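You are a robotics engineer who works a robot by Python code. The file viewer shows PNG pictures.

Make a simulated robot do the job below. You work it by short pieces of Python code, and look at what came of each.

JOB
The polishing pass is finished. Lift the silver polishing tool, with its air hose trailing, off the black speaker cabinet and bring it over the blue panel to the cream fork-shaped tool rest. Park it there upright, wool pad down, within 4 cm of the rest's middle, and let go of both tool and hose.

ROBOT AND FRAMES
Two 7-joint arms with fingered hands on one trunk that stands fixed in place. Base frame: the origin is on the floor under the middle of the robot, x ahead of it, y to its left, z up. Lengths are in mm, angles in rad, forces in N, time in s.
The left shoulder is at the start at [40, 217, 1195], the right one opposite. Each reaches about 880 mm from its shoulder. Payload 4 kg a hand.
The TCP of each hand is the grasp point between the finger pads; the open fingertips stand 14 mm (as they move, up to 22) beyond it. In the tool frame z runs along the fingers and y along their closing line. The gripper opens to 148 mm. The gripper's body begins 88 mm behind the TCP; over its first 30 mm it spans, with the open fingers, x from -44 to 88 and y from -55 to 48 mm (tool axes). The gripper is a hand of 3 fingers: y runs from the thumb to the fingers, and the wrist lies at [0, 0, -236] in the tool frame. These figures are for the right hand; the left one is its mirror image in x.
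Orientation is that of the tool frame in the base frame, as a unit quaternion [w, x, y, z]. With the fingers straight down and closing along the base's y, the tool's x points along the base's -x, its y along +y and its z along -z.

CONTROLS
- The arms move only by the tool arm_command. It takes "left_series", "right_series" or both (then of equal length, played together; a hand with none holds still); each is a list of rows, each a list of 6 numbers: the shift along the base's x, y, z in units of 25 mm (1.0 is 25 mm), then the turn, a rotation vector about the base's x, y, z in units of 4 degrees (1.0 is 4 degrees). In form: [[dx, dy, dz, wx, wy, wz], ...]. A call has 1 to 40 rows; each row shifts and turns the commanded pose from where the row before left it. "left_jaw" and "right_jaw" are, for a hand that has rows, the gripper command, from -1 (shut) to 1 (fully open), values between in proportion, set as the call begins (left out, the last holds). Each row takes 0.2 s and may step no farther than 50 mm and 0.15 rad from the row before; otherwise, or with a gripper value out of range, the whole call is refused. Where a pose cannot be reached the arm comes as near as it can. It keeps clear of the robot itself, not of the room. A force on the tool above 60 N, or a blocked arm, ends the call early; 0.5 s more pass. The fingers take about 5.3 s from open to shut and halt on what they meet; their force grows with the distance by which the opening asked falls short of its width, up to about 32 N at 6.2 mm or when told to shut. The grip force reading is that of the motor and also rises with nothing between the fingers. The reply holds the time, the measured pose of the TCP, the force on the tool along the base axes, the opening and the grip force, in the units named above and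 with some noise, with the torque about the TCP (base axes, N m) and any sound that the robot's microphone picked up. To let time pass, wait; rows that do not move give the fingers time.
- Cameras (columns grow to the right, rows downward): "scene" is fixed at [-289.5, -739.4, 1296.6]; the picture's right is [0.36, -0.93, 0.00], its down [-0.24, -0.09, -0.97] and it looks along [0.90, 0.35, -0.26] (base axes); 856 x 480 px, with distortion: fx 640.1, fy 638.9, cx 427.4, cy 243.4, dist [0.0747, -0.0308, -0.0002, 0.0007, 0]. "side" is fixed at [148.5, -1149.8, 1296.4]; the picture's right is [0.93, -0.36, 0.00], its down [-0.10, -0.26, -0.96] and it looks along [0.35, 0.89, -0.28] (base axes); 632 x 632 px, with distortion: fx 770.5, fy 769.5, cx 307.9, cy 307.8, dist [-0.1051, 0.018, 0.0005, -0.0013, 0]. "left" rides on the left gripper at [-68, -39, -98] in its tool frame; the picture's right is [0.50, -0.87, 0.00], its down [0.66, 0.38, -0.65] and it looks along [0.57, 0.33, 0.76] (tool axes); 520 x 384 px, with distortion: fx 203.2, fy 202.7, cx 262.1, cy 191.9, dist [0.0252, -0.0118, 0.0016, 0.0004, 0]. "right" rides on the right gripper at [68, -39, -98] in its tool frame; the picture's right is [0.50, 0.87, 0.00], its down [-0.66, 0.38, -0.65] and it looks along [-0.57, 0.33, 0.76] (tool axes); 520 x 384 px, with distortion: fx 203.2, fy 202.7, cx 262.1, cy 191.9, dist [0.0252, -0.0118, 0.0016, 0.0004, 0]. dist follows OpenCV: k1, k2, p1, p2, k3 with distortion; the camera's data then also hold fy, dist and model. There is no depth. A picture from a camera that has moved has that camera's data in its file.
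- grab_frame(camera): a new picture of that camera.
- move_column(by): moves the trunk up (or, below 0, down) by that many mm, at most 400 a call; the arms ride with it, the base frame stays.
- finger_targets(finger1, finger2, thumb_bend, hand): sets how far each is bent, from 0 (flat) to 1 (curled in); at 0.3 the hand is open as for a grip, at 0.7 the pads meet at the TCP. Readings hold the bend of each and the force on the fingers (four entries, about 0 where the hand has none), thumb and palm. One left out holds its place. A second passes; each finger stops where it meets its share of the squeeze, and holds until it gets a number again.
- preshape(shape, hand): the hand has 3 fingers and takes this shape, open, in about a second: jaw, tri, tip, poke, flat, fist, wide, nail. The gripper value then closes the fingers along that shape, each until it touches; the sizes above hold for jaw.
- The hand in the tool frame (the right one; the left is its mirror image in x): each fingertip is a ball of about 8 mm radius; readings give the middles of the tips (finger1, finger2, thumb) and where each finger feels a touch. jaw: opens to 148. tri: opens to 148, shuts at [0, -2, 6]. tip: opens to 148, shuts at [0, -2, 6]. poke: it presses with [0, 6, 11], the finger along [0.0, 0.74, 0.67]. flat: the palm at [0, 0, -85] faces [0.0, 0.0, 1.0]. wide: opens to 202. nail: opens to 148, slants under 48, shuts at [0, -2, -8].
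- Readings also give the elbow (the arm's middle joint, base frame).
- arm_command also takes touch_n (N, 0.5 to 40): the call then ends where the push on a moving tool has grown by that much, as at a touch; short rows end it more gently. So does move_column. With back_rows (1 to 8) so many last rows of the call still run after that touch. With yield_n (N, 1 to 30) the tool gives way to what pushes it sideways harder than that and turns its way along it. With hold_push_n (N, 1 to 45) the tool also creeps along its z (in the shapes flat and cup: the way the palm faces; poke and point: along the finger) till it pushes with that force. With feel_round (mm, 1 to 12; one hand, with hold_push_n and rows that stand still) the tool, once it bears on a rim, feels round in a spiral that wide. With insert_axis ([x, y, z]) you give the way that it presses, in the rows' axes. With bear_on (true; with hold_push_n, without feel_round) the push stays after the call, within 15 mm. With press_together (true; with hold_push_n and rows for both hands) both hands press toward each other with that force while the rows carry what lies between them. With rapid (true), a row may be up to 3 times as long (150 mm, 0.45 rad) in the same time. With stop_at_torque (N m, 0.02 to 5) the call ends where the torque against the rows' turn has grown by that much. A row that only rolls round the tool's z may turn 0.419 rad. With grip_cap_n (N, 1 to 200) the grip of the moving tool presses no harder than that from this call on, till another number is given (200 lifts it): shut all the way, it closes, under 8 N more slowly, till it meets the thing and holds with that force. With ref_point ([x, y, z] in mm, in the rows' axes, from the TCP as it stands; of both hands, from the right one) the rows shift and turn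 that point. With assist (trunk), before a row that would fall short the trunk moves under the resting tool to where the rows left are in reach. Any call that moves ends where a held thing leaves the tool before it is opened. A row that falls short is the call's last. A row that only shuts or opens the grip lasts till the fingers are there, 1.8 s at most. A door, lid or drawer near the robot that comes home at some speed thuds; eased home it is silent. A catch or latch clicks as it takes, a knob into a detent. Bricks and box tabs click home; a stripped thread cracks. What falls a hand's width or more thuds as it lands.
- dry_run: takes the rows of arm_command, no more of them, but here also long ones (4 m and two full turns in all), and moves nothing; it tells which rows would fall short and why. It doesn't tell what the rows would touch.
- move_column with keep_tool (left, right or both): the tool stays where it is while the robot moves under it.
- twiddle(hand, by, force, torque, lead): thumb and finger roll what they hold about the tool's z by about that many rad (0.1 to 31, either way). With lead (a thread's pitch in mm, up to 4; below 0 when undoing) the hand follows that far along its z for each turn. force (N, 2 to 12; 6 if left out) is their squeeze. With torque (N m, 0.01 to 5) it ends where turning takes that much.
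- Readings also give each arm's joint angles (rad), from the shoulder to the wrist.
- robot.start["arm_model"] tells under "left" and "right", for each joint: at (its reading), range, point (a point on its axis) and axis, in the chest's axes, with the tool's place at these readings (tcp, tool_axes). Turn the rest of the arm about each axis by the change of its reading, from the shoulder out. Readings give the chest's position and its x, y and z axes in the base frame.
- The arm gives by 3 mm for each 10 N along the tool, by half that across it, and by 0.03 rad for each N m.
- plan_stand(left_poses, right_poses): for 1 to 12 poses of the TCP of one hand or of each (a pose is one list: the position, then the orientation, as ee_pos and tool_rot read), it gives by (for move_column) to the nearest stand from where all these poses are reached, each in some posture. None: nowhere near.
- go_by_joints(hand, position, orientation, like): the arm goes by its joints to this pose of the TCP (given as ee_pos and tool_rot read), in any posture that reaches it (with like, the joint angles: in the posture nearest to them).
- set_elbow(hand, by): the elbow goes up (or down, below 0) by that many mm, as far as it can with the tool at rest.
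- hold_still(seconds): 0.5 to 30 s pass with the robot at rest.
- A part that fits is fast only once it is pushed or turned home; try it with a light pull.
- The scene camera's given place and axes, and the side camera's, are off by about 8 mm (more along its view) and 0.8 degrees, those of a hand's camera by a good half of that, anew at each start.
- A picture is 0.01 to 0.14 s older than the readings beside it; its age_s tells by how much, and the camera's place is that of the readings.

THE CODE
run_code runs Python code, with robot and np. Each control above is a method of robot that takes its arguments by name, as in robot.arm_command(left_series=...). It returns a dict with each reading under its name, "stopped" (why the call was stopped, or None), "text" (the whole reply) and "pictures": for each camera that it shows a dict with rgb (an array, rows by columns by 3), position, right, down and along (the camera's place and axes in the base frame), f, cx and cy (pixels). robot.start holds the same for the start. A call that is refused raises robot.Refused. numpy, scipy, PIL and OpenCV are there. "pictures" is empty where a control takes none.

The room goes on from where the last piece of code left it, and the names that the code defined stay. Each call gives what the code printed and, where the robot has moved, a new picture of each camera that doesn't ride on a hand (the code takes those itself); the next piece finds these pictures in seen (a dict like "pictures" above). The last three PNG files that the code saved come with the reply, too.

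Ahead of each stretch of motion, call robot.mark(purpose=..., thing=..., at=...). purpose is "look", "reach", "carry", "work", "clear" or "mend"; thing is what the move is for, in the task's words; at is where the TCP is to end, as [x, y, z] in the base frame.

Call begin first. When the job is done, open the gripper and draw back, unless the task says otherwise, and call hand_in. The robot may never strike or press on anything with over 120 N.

Request:
begin()

```text
The code runs in /workdir/runs/start0.
time: 0.0
left_ee_pos: [446.1, -79.5, 1162.1]
left_tool_rot: [-0.001, 0.001, 1.0, 0.0]
left_force: [-0.1, -0.8, 0.3]
left_torque: [0.02, 0.02, 0.04]
left_grip_width: 148.1
left_gripper_force: 0.0
left_shape: jaw
left_bend: [0.3, 0.3, 0.3]
left_finger forces: [0.0, 0.1, 0.0, 0.0, 0.0, 0.1]
left_fingertips: [[-71.0, 40.8, 6.1], [71.3, 40.0, 5.9], [-0.1, -82.7, 6.3]]
left_joint angles: [1.923, -0.005, -1.382, 1.374, -2.08, 2.278, -0.946]
left_elbow: [380.8, 184.9, 1330.2]
right_ee_pos: [360.5, -372.0, 1135.5]
right_tool_rot: [0.0, 0.001, 1.0, 0.001]
right_force: [0.0, -0.7, -1.1]
right_torque: [0.0, 0.01, -0.01]
right_grip_width: 148.1
right_gripper_force: 0.1
right_shape: jaw
right_bend: [0.3, 0.3, 0.3]
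right_finger forces: [0.1, 0.0, 0.0, 0.0, 0.0, 0.0]
right_fingertips: [[70.8, 41.4, 5.7], [-70.7, 41.9, 6.3], [0.2, -81.9, 6.0]]
right_joint angles: [-0.276, 2.114, 0.51, 2.046, -1.588, 1.794, 1.679]
right_elbow: [122.7, -523.2, 1384.9]
trunk travel left (down, up): [-366.0, 140.0]
chest position: [4.7, -1.9, 1195.0]
chest axes: [[1.0, 0.0002, -0.0038], [-0.0002, 1.0, 0.0021], [0.0038, -0.0021, 1.0]]
at 0 s; pictures: scene, side
```

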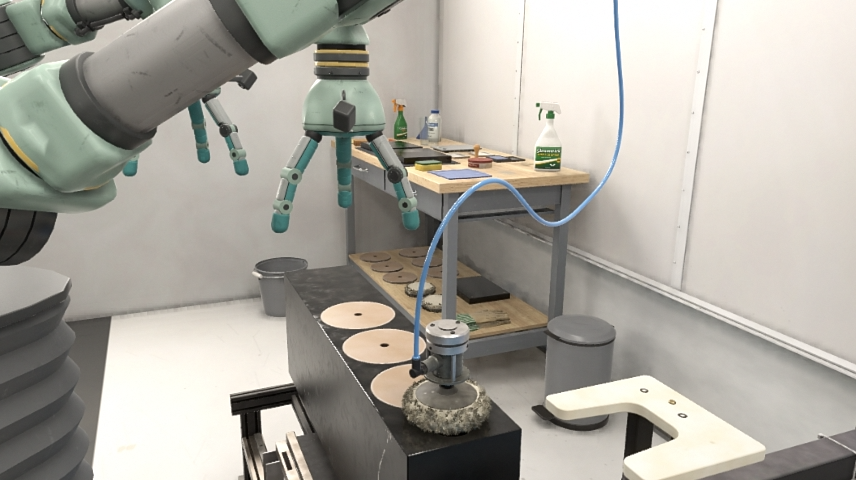

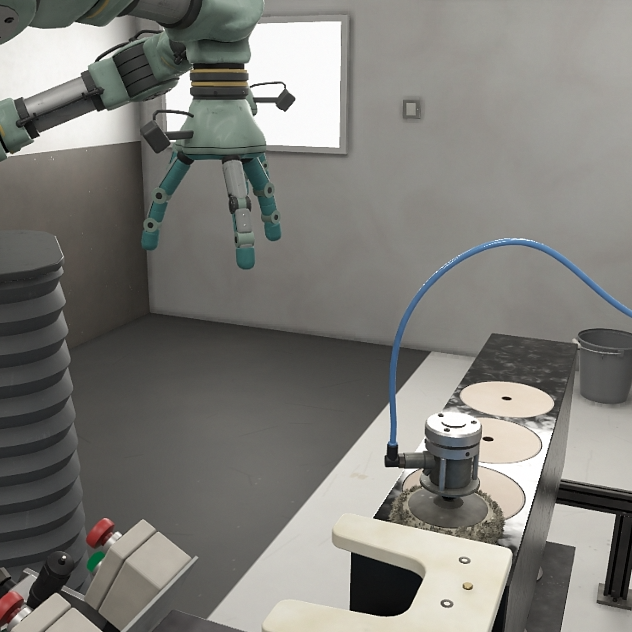

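```python
import numpy as np, cv2
from PIL import Image
print(robot.start.keys())
P={}
for c in ['scene','side','left','right']:
    r=robot.grab_frame(camera=c)
    p=r['pictures'][c]; P[c]=p
    print(c,{k:v for k,v in p.items() if k!='rgb'})
def save(p,name,s=2,box=None):
    im=Image.fromarray(p['rgb'])
    if box: im=im.crop(box)
    im=im.resize((int(im.width*s),int(im.height*s)),Image.LANCZOS); im.save(name)
save(P['left'],'l.png',2);save(P['right'],'r.png',2)
save(P['scene'],'s.png',2)
print(robot.start['arm_model'])
```

```text
dict_keys(['stopped', 'text', 'time', 'left_ee_pos', 'left_tool_rot', 'left_force', 'left_torque', 'left_grip_width', 'left_gripper_force', 'left_shape', 'left_bend', 'left_finger forces', 'left_fingertips', 'left_joint angles', 'left_elbow', 'right_ee_pos', 'right_tool_rot', 'right_force', 'right_torque', 'right_grip_width', 'right_gripper_force', 'right_shape', 'right_bend', 'right_finger forces', 'right_fingertips', 'right_joint angles', 'right_elbow', 'trunk travel left (down, up)', 'chest position', 'chest axes', 'pictures', 'arm_model'])
scene {'position': array([-289.5, -739.4, 1296.6]), 'right': array([ 0.364 , -0.9314,  0.    ]), 'down': array([-0.2419, -0.0945, -0.9657]), 'along': array([ 0.8994,  0.3515, -0.2597]), 'f': 640.1, 'cx': 427.4, 'cy': 243.4, 'fy': 638.9, 'dist': array([ 0.0747, -0.0308, -0.0002,  0.0007,  0.    ]), 'model': 'radial', 'age_s': 0.046}
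side {'position': array([  148.5, -1149.8,  1296.4]), 'right': array([ 0.9316, -0.3634,  0.    ]), 'down': array([-0.1026, -0.2629, -0.9594]), 'along': array([ 0.3487,  0.8938, -0.2822]), 'f': 770.5, 'cx': 307.9, 'cy': 307.8, 'fy': 769.5, 'dist': array([-0.1051,  0.018 ,  0.0005, -0.0013,  0.    ]), 'model': 'radial', 'age_s': 0.039}
left {'position': array([ 514.5, -118.1, 1261.4]), 'right': array([-4.984e-01, -8.669e-01, -6.000e-04]), 'down': array([-0.656 ,  0.3768,  0.654 ]), 'along': array([-0.5667,  0.3264, -0.7565]), 'f': 203.2, 'cx': 262.1, 'cy': 191.9, 'fy': 202.7, 'dist': array([ 0.0252, -0.0118,  0.0016,  0.0004,  0.    ]), 'model': 'radial', 'age_s': 0.039}
right {'position': array([ 292.2, -412.6, 1234.6]), 'right': array([-4.978e-01,  8.673e-01,  3.000e-04]), 'down': array([0.656 , 0.3763, 0.6542]), 'along': array([ 0.5673,  0.3259, -0.7563]), 'f': 203.2, 'cx': 262.1, 'cy': 191.9, 'fy': 202.7, 'dist': array([ 0.0252, -0.0118,  0.0016,  0.0004,  0.    ]), 'model': 'radial', 'age_s': 0.048}
{'left': {'at': [1.92335, -0.00524, -1.38195, 1.3741, -2.08078, 2.27783, -0.94527], 'range': [[-1.15192, 2.96706], [-0.40143, 2.56563], [-2.56563, 2.56563], [0.03491, 2.51327], [-2.86234, 2.86234], [-2.86234, 2.86234], [-3.00197, 3.00197]], 'point': [[35.4, 148.9, 0.7], [35.4, 219.1, 0.5], [138.1, 218.6, 38.7], [375.6, 187.9, 133.2], [413.8, 107.9, 163.9], [435.4, -74.2, 209.4], [435.7, -74.4, 154.4]], 'axis': [[0.0, -1.0, 0.0021], [-0.3489, 0.002, 0.9372], [-0.9372, 0.0045, -0.3489], [0.3417, -0.1896, -0.9205], [-0.1143, 0.9638, -0.241], [0.5033, 0.7039, 0.5012], [-0.0067, 0.0034, 1.0]], 'slides': [False, False, False, False, False, False, False], 'tcp': [436.9, -75.0, -26.3], 'tool_axes': [[-1.0, -0.0005, -0.0067], [-0.0004, 1.0, -0.0034], [0.0067, -0.0034, -1.0]]}, 'right':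 {'at': [-0.27611, 2.11412, 0.50999, 2.04553, -1.58773, 1.7942, 1.67883], 'range': [[-1.15192, 2.96706], [-0.40143, 2.56563], [-2.56563, 2.56563], [0.03491, 2.51327], [-2.86234, 2.86234], [-2.86234, 2.86234], [-3.00197, 3.00197]], 'point': [[35.4, -143.9, 1.3], [35.4, -214.0, 1.4], [50.6, -307.7, 56.2], [114.8, -518.7, 189.0], [201.3, -483.4, 197.5], [349.4, -367.1, 182.4], [349.9, -367.2, 127.4]], 'axis': [[0.0, -1.0, 0.0021], [-0.9631, 0.0006, 0.269], [0.1391, -0.855, 0.4997], [-0.2692, 0.453, 0.8499], [0.784, 0.6156, -0.0798], [-0.0882, 0.8596, -0.5034], [0.0077, -0.0029, -1.0]], 'slides': [False, False, False, False, False, False, False], 'tcp': [351.3, -367.8, -53.2], 'tool_axes': [[-1.0, 0.0015, -0.0077], [0.0015, 1.0, -0.0029], [0.0077, -0.0029, -1.0]]}}
at 0 s; pictures: l.png, r.png, s.png
```

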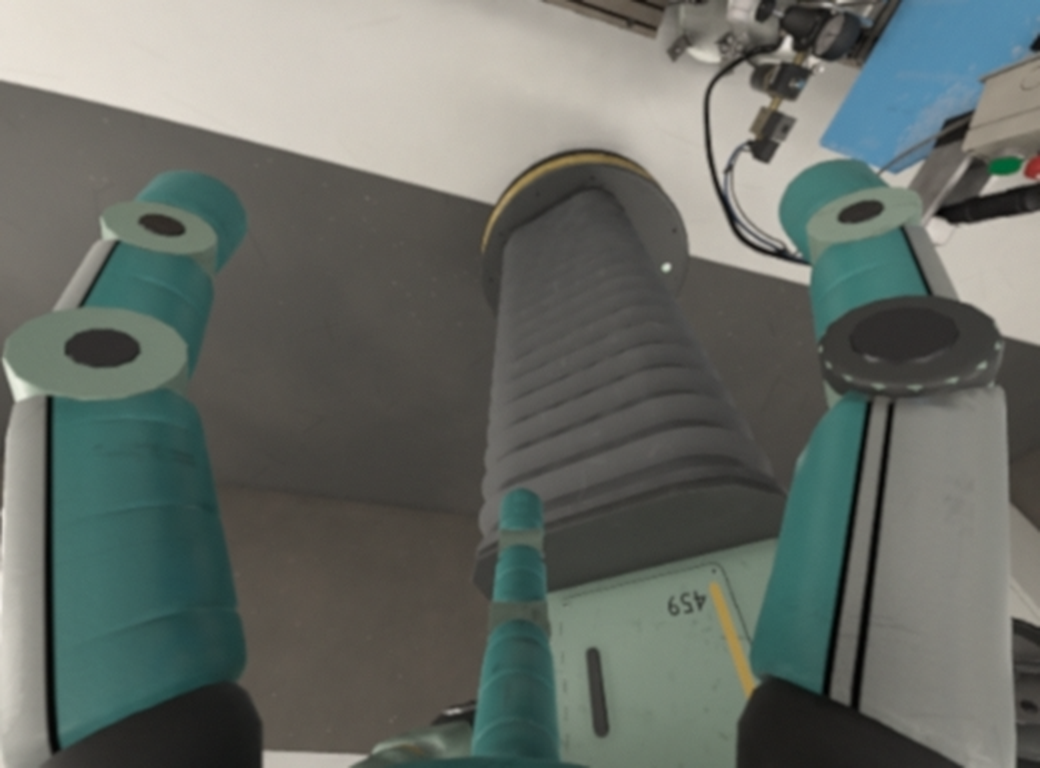

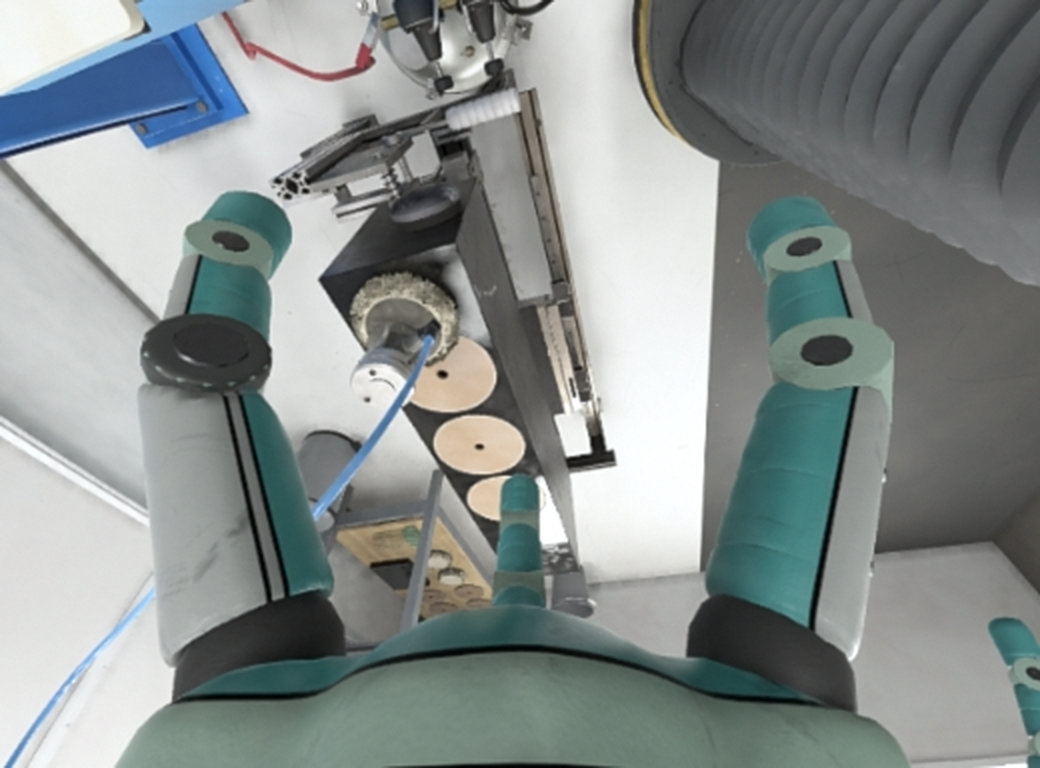

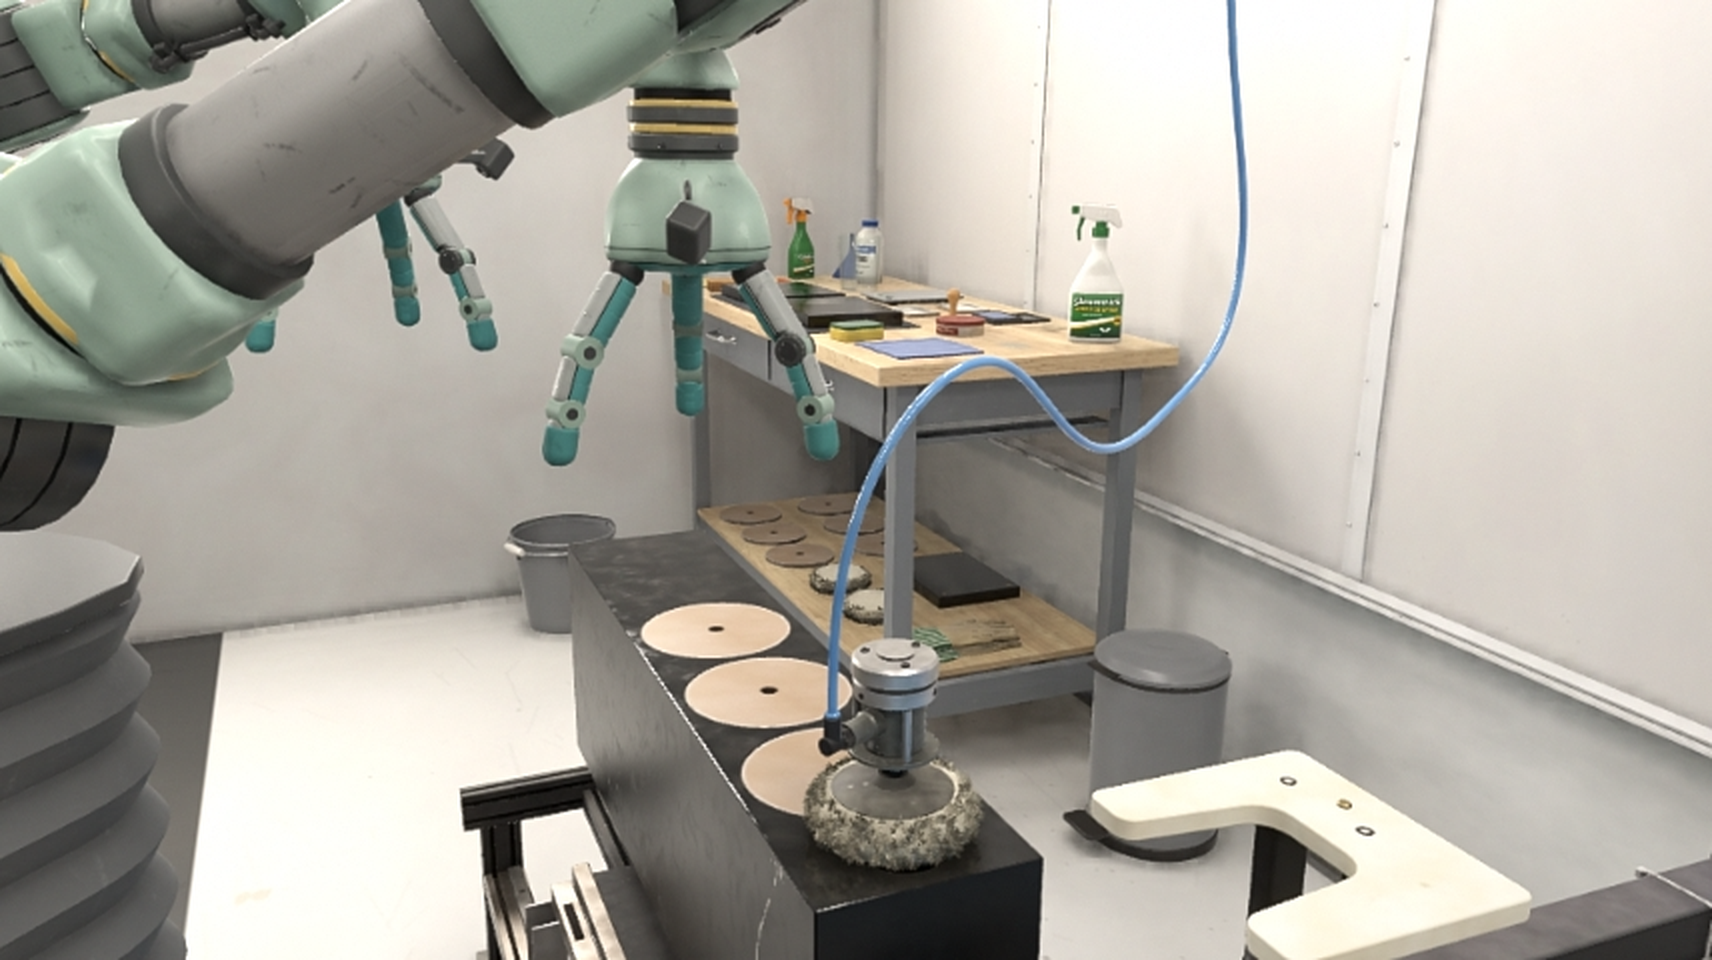

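```python
from PIL import ImageDraw
def crop(p,name,box,s,step=20):
    im=Image.fromarray(p['rgb']).crop(box)
    im=im.resize((int(im.width*s),int(im.height*s)),Image.BICUBIC)
    d=ImageDraw.Draw(im)
    for x in range((box[0]//step+1)*step,box[2],step):
        X=(x-box[0]+0.5)*s; d.line([(X,0),(X,8)],fill='red'); d.text((X+2,8),str(x),fill='red')
        for y in range((box[1]//step+1)*step,box[3],step):
            Y=(y-box[1]+0.5)*s; d.ellipse([X-1,Y-1,X+1,Y+1],fill='red')
    for y in range((box[1]//step+1)*step,box[3],step):
        Y=(y-box[1]+0.5)*s; d.line([(0,Y),(8,Y)],fill='red'); d.text((10,Y-5),str(y),fill='red')
    im.save(name)
crop(P['scene'],'a.png',(380,300,540,480),6)
crop(P['side'],'b.png',(360,390,540,570),6)
crop(P['right'],'c.png',(140,110,280,250),7)
```

```text
at 0 s; pictures: a.png, b.png, c.png
```

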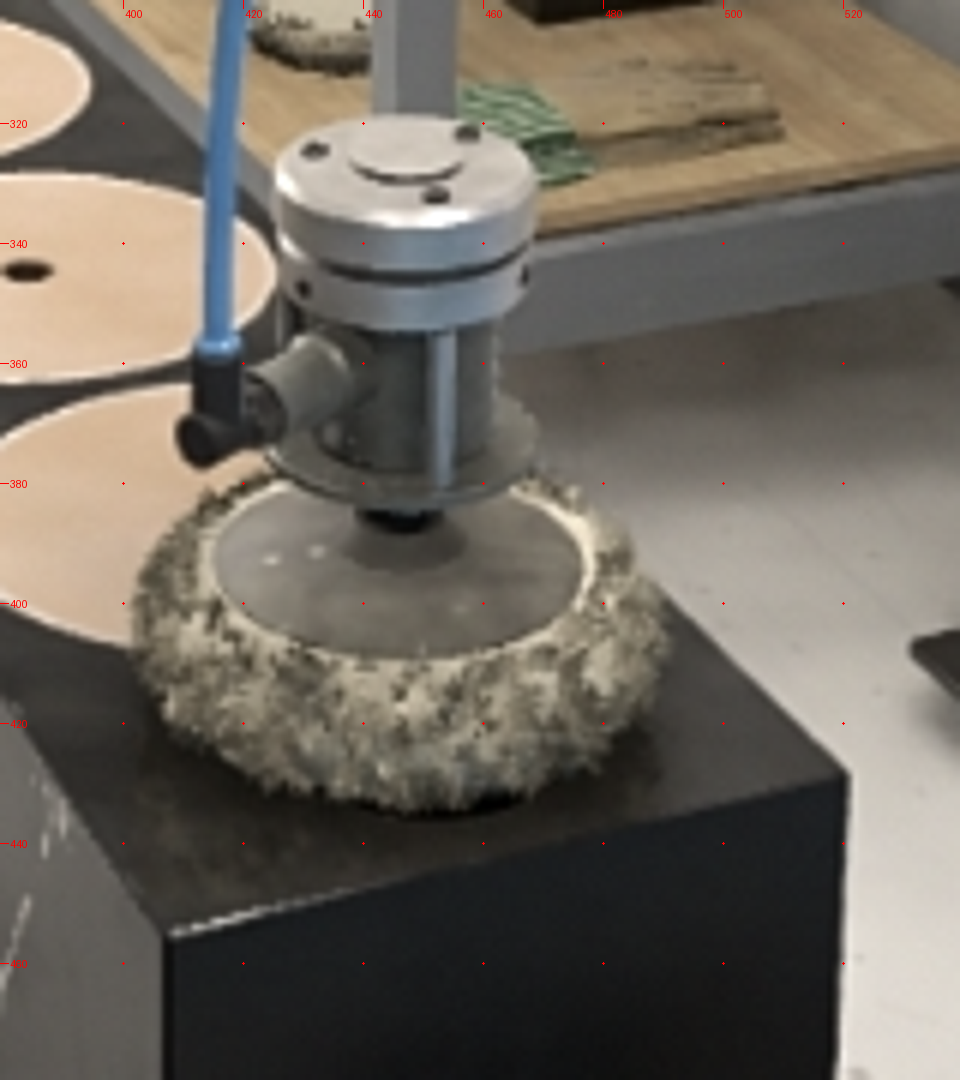

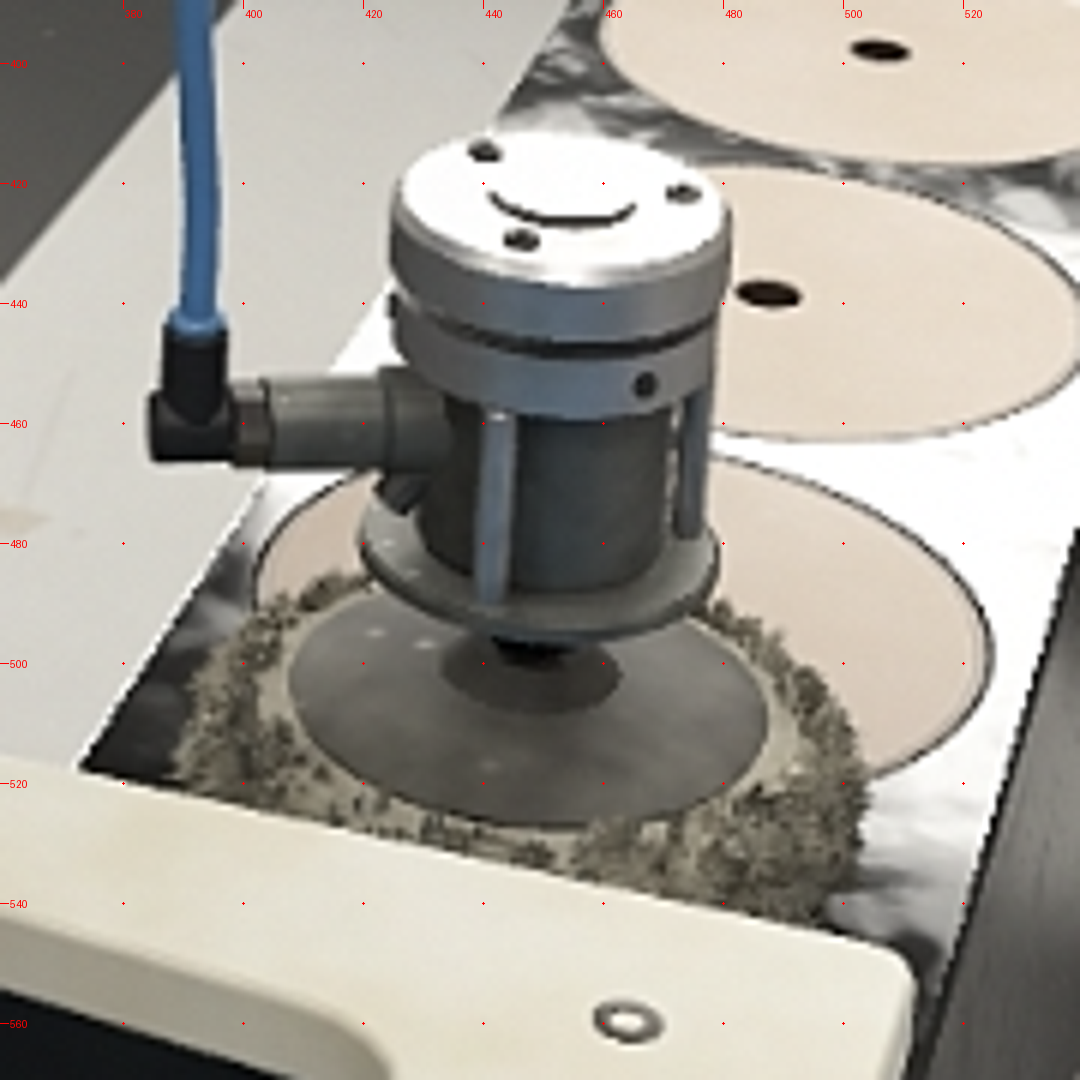

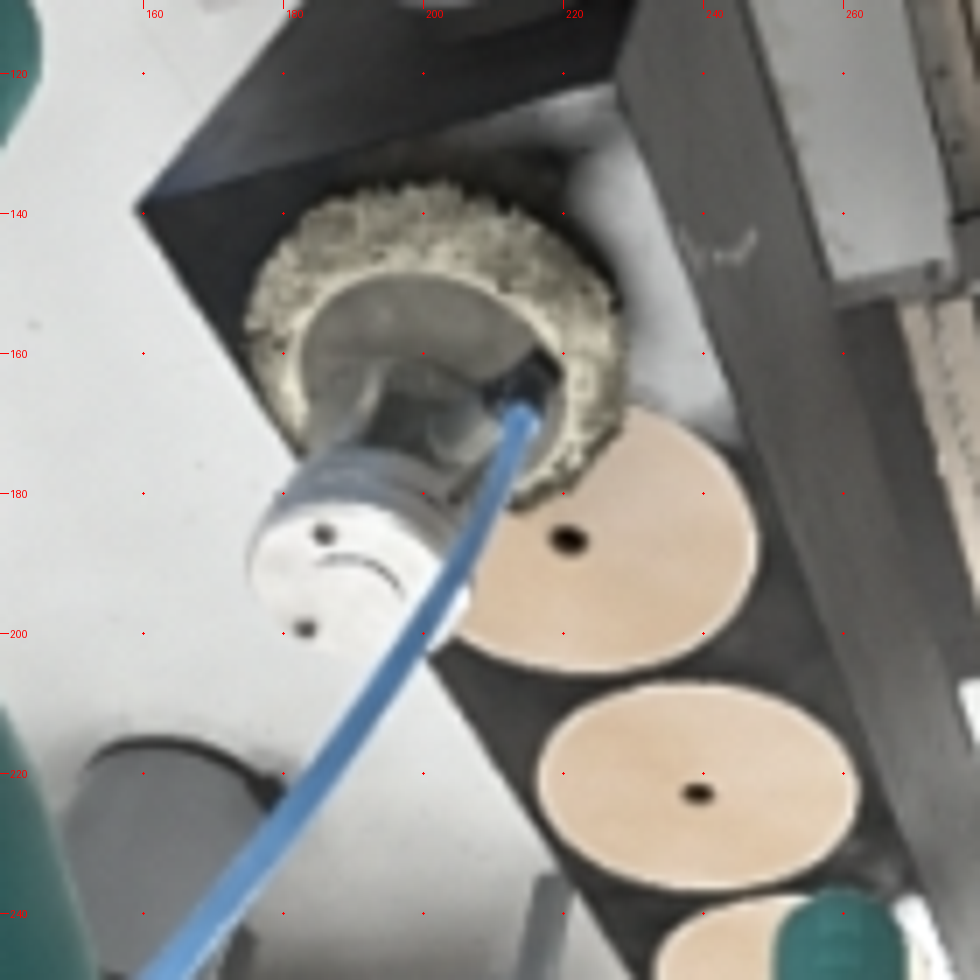

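```python
crop(P['scene'],'a.png',(530,350,856,480),5)
crop(P['side'],'b.png',(240,490,540,632),5)
save(P['side'],'c.png',2)
```

```text
at 0 s; pictures: a.png, b.png, c.png
```

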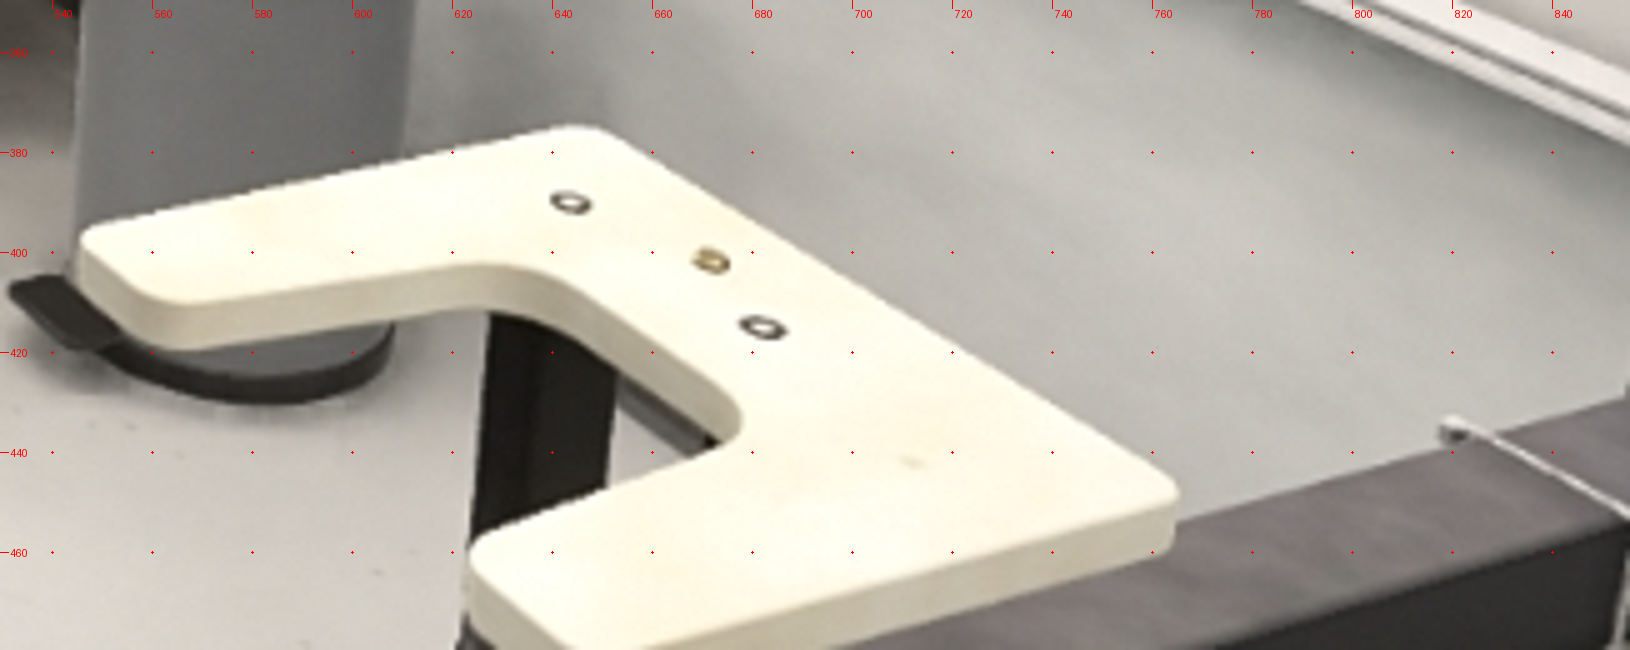

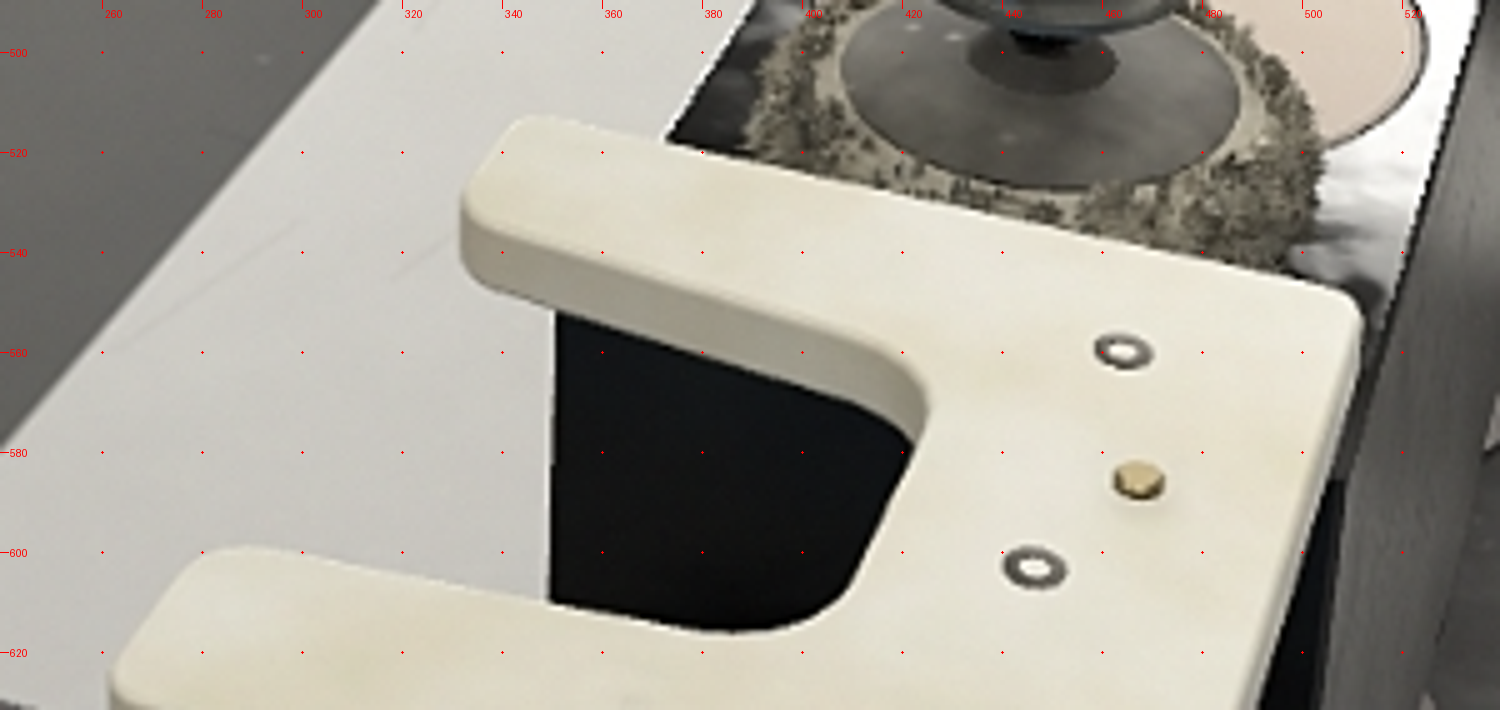

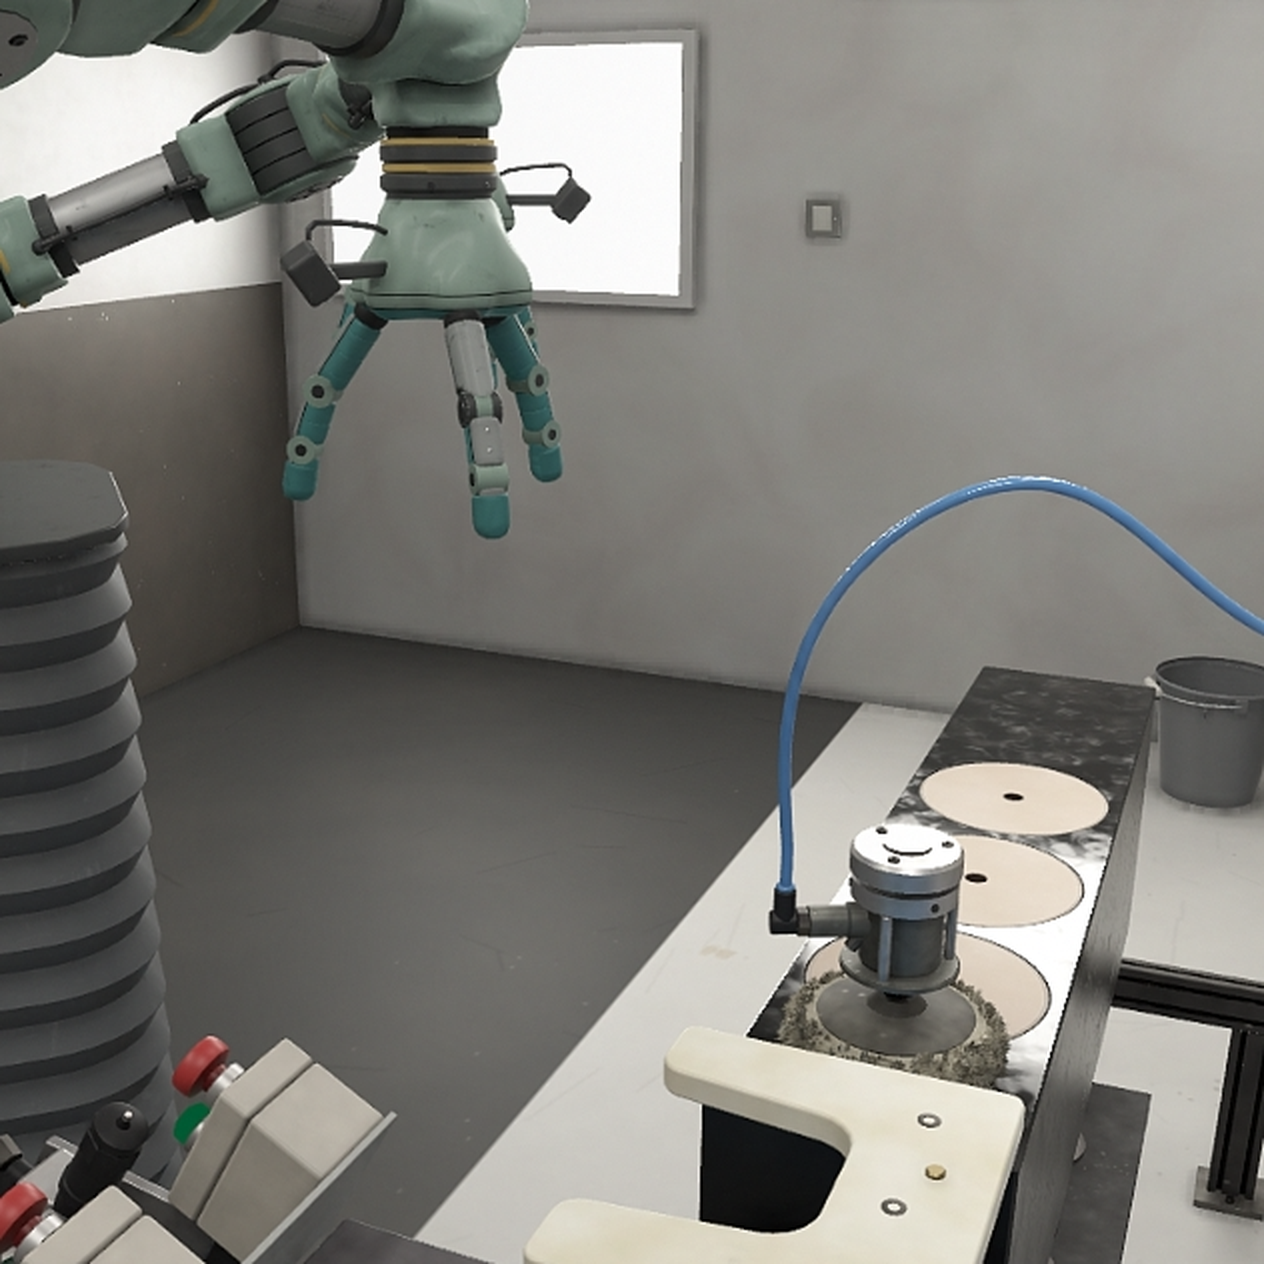

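```python
from scipy.spatial.transform import Rotation as Rot
def K(p): return np.array([[p['f'],0,p['cx']],[0,p['fy'],p['cy']],[0,0,1.]])
def RR(p):
    M=np.array([p['right'],p['down'],p['along']],float); U,_,V=np.linalg.svd(M); return U@V
def ray(p,uv):
    n=cv2.undistortPoints(np.array([[uv]],float),K(p),np.array(p['dist'],float))[0,0]
    d=RR(p).T@np.array([n[0],n[1],1]); return np.array(p['position'],float),d/np.linalg.norm(d)
def proj(p,X):
    X=np.atleast_2d(np.array(X,float)); Xc=(X-p['position'])@RR(p).T
    return cv2.projectPoints(Xc,np.zeros(3),np.zeros(3),K(p),np.array(p['dist'],float))[0][:,0]
def tri(obs):
    A=np.zeros((3,3));b=np.zeros(3)
    for p,uv in obs:
        o,d=ray(p,uv);M=np.eye(3)-np.outer(d,d);A+=M;b+=M@o
    X=np.linalg.solve(A,b); return X,[np.round(proj(p,X)[0]-uv,1) for p,uv in obs]
def onz(p,uv,z):
    o,d=ray(p,uv); return o+d*(z-o[2])/d[2]
def Rq(q): return Rot.from_quat([q[1],q[2],q[3],q[0]])
def px(box0,s,X,Y): return (box0[0]+X/s-0.5,box0[1]+Y/s-0.5)
S=lambda X,Y:px((380,300),6,X,Y); D=lambda X,Y:px((360,390),6,X,Y); H=lambda X,Y:px((140,110),7,X,Y)
S2=lambda X,Y:px((530,350),5,X,Y); D2=lambda X,Y:px((240,490),5,X,Y)
OBS={
'screwA':{'scene':S(435,195),'side':D(521,239),'right':H(323,535)},
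'screwB':{'scene':S(467,132),'side':D(683,193),'right':H(305,629)},
'screwC':{'scene':S(315,150),'side':D(484,151)},
'hosebase':{'scene':S(217,345),'side':D(196,323),'right':H(522,415)},
'disc2':{'scene':S(28,271),'side':D(768,294),'right':H(697,794)},
'disc3':{'scene':(357.5,314),'side':D(880,50)},
'cabL':{'scene':S(168,936),'right':H(612,85)},
'cabR':{'scene':S(848,774),'right':H(134,208)},
'w1':{'scene':S2(571,203),'side':D2(1123,351)},
'w2':{'scene':S2(763,328),'side':D2(1034,567)},
'bolt':{'scene':S2(711,259),'side':D2(1138,478)},
}
for k,o in OBS.items():
    X,e=tri([(P[c],uv) for c,uv in o.items()]); print(k,np.round(X,1),e)
st=robot.start
tips={}
for h in ['left','right']:
    R=Rq(st[h+'_tool_rot']); tips[h]=R.apply(st[h+'_fingertips'])+st[h+'_ee_pos']
    print(h,tips[h]); 
    for c in ['scene','side','right']: print(c,proj(P[c],tips[h]).round(1).tolist())
crop(P['scene'],'a.png',(110,130,440,250),5)
crop(P['side'],'b.png',(120,190,300,290),7)
```

```text
screwA [ 615.5 -421.6  892.3] [array([-3.8, -0.8]), array([2.1, 0.7]), array([-1.9, -1. ])]
screwB [ 657.7 -415.8  893. ] [array([-4. , -0.4]), array([2. , 0.5]), array([-2.1, -0.8])]
screwC [ 621.3 -391.3  898.1] [array([-0.1, -0.5]), array([-0.1,  0.7])]
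hosebase [ 562.9 -381.3  864.8] [array([-3.1, -0.9]), array([1.6, 0.7]), array([-1.4, -0.9])]
disc2 [ 834.4 -200.6  741.9] [array([-1. ,  0.1]), array([ 0.7, -0.7]), array([-0.4, -0.4])]
disc3 [955.6 -78.1 747.1] [array([0.1, 0.9]), array([ 0.1, -1.1])]
cabL [ 516.3 -389.8  719.9] [array([-0.9,  0.2]), array([-0.6,  0. ])]
cabR [ 657.8 -533.2  717.2] [array([-1.7,  1. ]), array([-1.3,  0.3])]
w1 [ 443.6 -722.7  938.9] [array([-1.6, -4.8]), array([-1.4,  7.3])]
w2 [ 403.1 -763.6  938.3] [array([-2.4, -6. ]), array([-1.9,  9.3])]
bolt [ 427.2 -752.9  939.8] [array([-2. , -5.5]), array([-1.6,  8.4])]
left [[ 517.16911586  -38.84206912 1155.85793088]
 [ 374.86848506  -39.35746849 1156.34253151]
 [ 446.02199996 -162.200022   1155.799978  ]]
scene [[197.5, 163.1], [124.7, 176.0], [234.4, 174.5]]
side [[268.0, 179.0], [175.0, 183.3], [246.7, 191.7]]
right [[404.0, 350.1], [516.3, 321.2], [389.1, 321.5]]
right [[ 289.78295283 -330.44716591 1129.88295283]
 [ 431.28367103 -330.22896734 1129.28367103]
 [ 360.13621273 -453.88727243 1129.33621273]]
scene [[273.1, 227.3], [336.3, 204.0], [401.5, 223.6]]
side [[154.0, 243.0], [277.7, 234.2], [250.1, 261.9]]
right [[404.3, 115.4], [264.5, 250.4], [125.7, 114.3]]
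at 0 s; pictures: a.png, b.png
```

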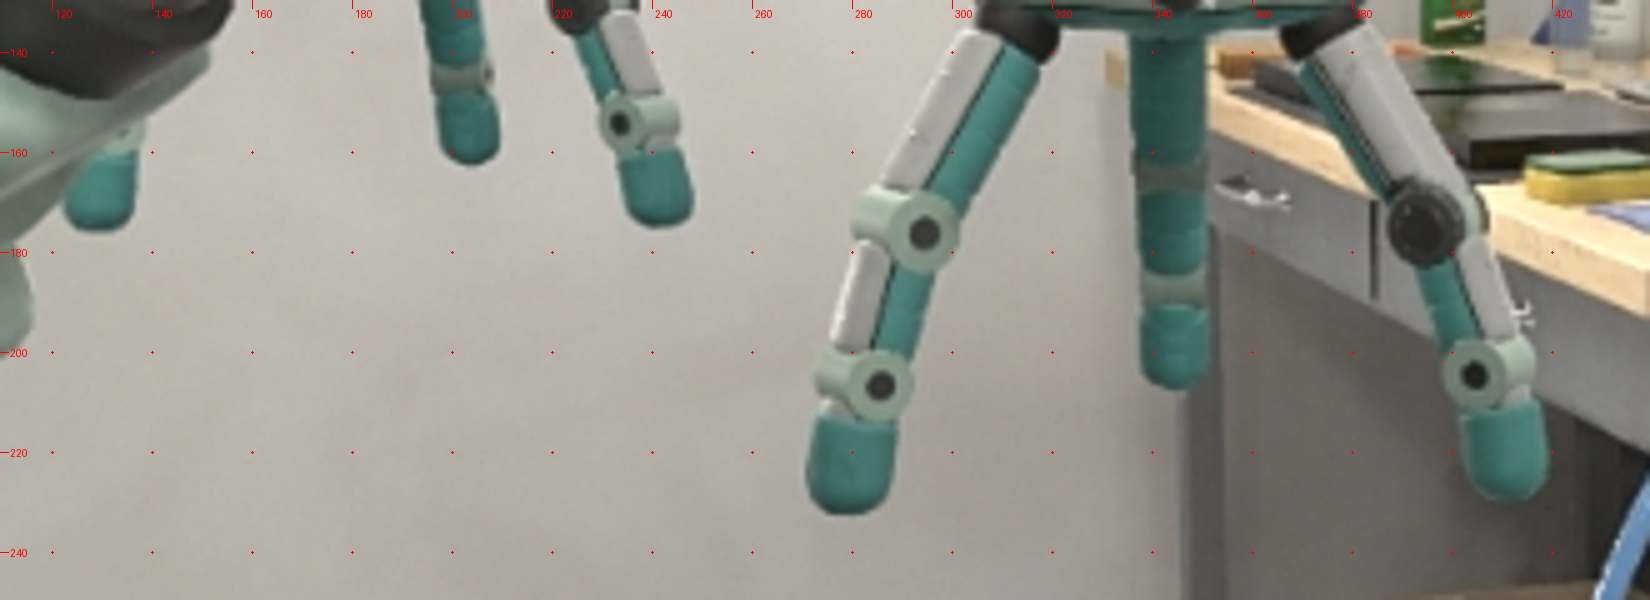

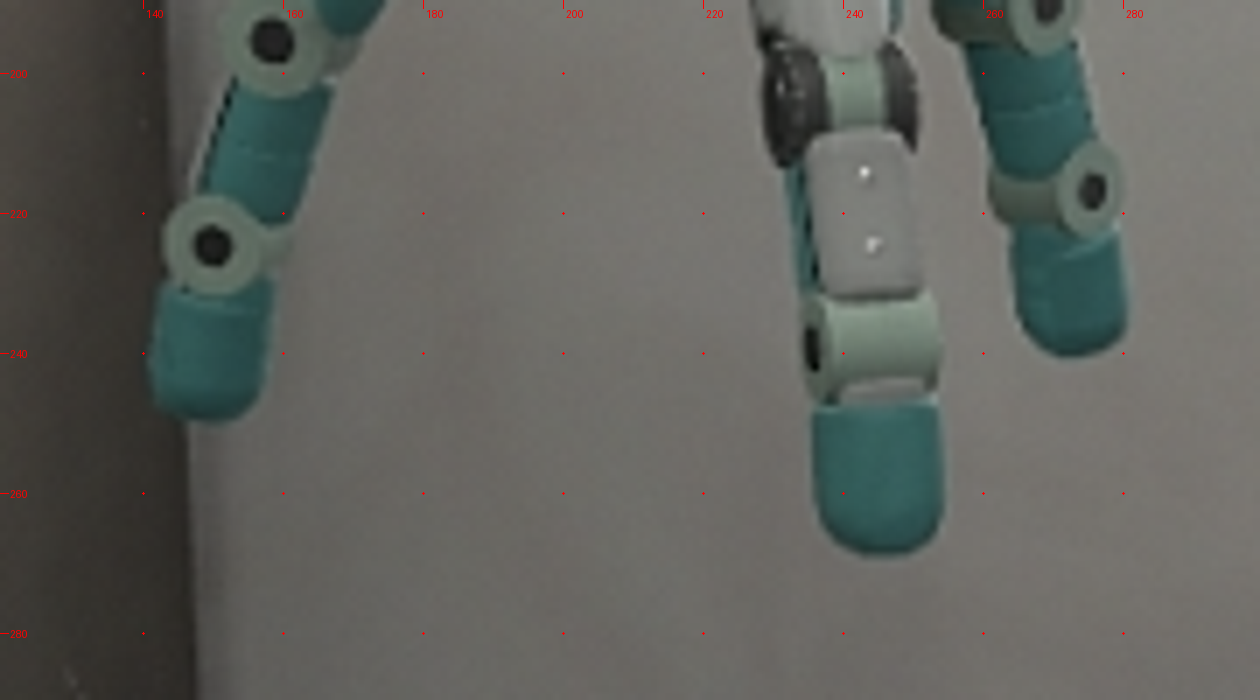

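```python
from scipy.optimize import least_squares
S3=lambda X,Y:px((110,130),5,X,Y); D3=lambda X,Y:px((120,190),7,X,Y)
KN=[('scene',tips['right'][0],S3(848,480)),('scene',tips['right'][1],S3(1175,358)),('scene',tips['right'][2],S3(1507,465)),
('scene',tips['left'][0],S3(470,139)),('scene',tips['left'][1],S3(100,203)),('scene',tips['left'][2],S3(659,198)),
('side',tips['right'][0],D3(206,372)),('side',tips['right'][1],D3(1072,307)),('side',tips['right'][2],D3(880,497))]
def adj(p,v):
    q=dict(p); M=RR(p); 
    q['position']=np.array(p['position'])+M.T@v[:3]
    M2=Rot.from_rotvec(v[3:]).as_matrix()@M
    q['right'],q['down'],q['along']=M2; return q
cams=['scene','side','right']
def BA(OBS,KN,PP,camof):
    keys=list(OBS)
    X0=np.array([tri([(PP[c],uv) for c,uv in OBS[k].items()])[0] for k in keys])
    def f(x):
        V={c:x[6*i:6*i+6] for i,c in enumerate(cams)}
        Q={n:adj(PP[n],V[camof(n)]) for n in PP if camof(n) in V}
        X=x[18:].reshape(-1,3); r=[]
        for c in cams:
            s=0.55 if c=='right' else 1
            r+=list(V[c][:3]/(s*np.array([5,5,8])))+list(V[c][3:]/(s*0.009))
        for k,Xk in zip(keys,X):
            for c,uv in OBS[k].items(): r+=list((proj(Q[c],Xk)[0]-uv)/0.5)
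        for c,Xk,uv,*w in KN: r+=list((proj(Q[c],Xk)[0]-uv)/(w[0] if w else 1.0))
        return np.array(r)
    s=least_squares(f,np.r_[np.zeros(18),X0.ravel()],x_scale='jac')
    V={c:s.x[6*i:6*i+6] for i,c in enumerate(cams)}
    cov=np.linalg.inv(s.jac.T@s.jac); sd=np.sqrt(np.diag(cov))[18:].reshape(-1,3)
    X=dict(zip(keys,s.x[18:].reshape(-1,3)))
    print('cost',s.cost,len(s.fun)); 
    for c in V: print(c,V[c][:3].round(1),np.degrees(V[c][3:]).round(2))
    for k,d in zip(keys,sd): print(k,X[k].round(1),d.round(1))
    print(s.fun.round(1))
    return V,X
V,X=BA(OBS,KN,P,lambda n:n)
Q={c:adj(P[c],V[c]) for c in cams}
print(proj(Q['right'],tips['right']),proj(Q['right'],tips['left']))
crop(P['right'],'a.png',(0,0,200,150),6)
crop(P['right'],'b.png',(230,80,520,384),4)
crop(P['left'],'c.png',(340,0,520,140),6)
```

```text
cost 10.35472353643837 88
scene [-6.1 -5.  14.8] [0.44 0.35 0.73]
side [ 0.9  3.  -5.1] [-0.11 -0.32 -0.2 ]
right [ 1.7  2.  -1.8] [ 0.18 -0.31  0.15]
screwA [ 626.2 -412.7  884.6] [3.1 2.2 2.4]
screwB [ 670.  -406.3  884.7] [3.5 2.3 2.5]
screwC [ 641.7 -372.   884.8] [3.3 2.5 2.4]
hosebase [ 572.6 -372.1  856.8] [2.9 2.3 2.4]
disc2 [ 858.6 -180.1  723.8] [6.5 4.6 4.7]
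disc3 [994.1 -43.7 722.3] [8.7 6.5 5.5]
cabL [ 516.7 -383.2  719.5] [3.5 2.5 3.4]
cabR [ 656.1 -525.3  721. ] [4.4 2.5 4. ]
w1 [ 458.1 -711.4  929.7] [2.9 2.1 2.3]
w2 [ 416.1 -753.5  930. ] [2.8 2.1 2.4]
bolt [ 441.2 -742.2  931. ] [2.9 2.1 2.4]
[-1.2 -1.   1.9  0.9  0.7  1.4  0.2  0.6 -0.6 -0.2 -0.6 -0.4  0.6  0.7
 -0.4  0.6 -1.1  0.5  0.   0.1  0.1 -0.2  0.1 -0.3 -0.2  0.6  0.2 -0.5
 -0.2 -0.2  0.   0.2  0.  -0.1  0.1  0.  -0.3  0.2 -0.2  0.6  0.7 -0.2
 -0.1  0.1  1.1  0.1 -0.  -0.2 -0.   0.1  0.3 -0.1  0.5 -0.1 -0.4  0.2
 -0.6  0.2  0.   0.   0.  -0.  -0.1 -0.4 -0.1  0.3 -0.  -0.  -0.   0.
  0.7 -0.8 -0.6  0.  -0.3 -0.1 -0.2  0.1  0.2 -0.2 -0.6  0.5  0.5 -0.2
 -0.1  0.1 -0.1  0.2]
[[397.27483453 112.75756822]
 [261.35792843 246.95943245]
 [123.17408761 110.3409588 ]] [[399.65358126 346.59024835]
 [509.66268382 317.56571149]
 [384.38077307 317.5863051 ]]
at 0 s; pictures: a.png, b.png, c.png
```

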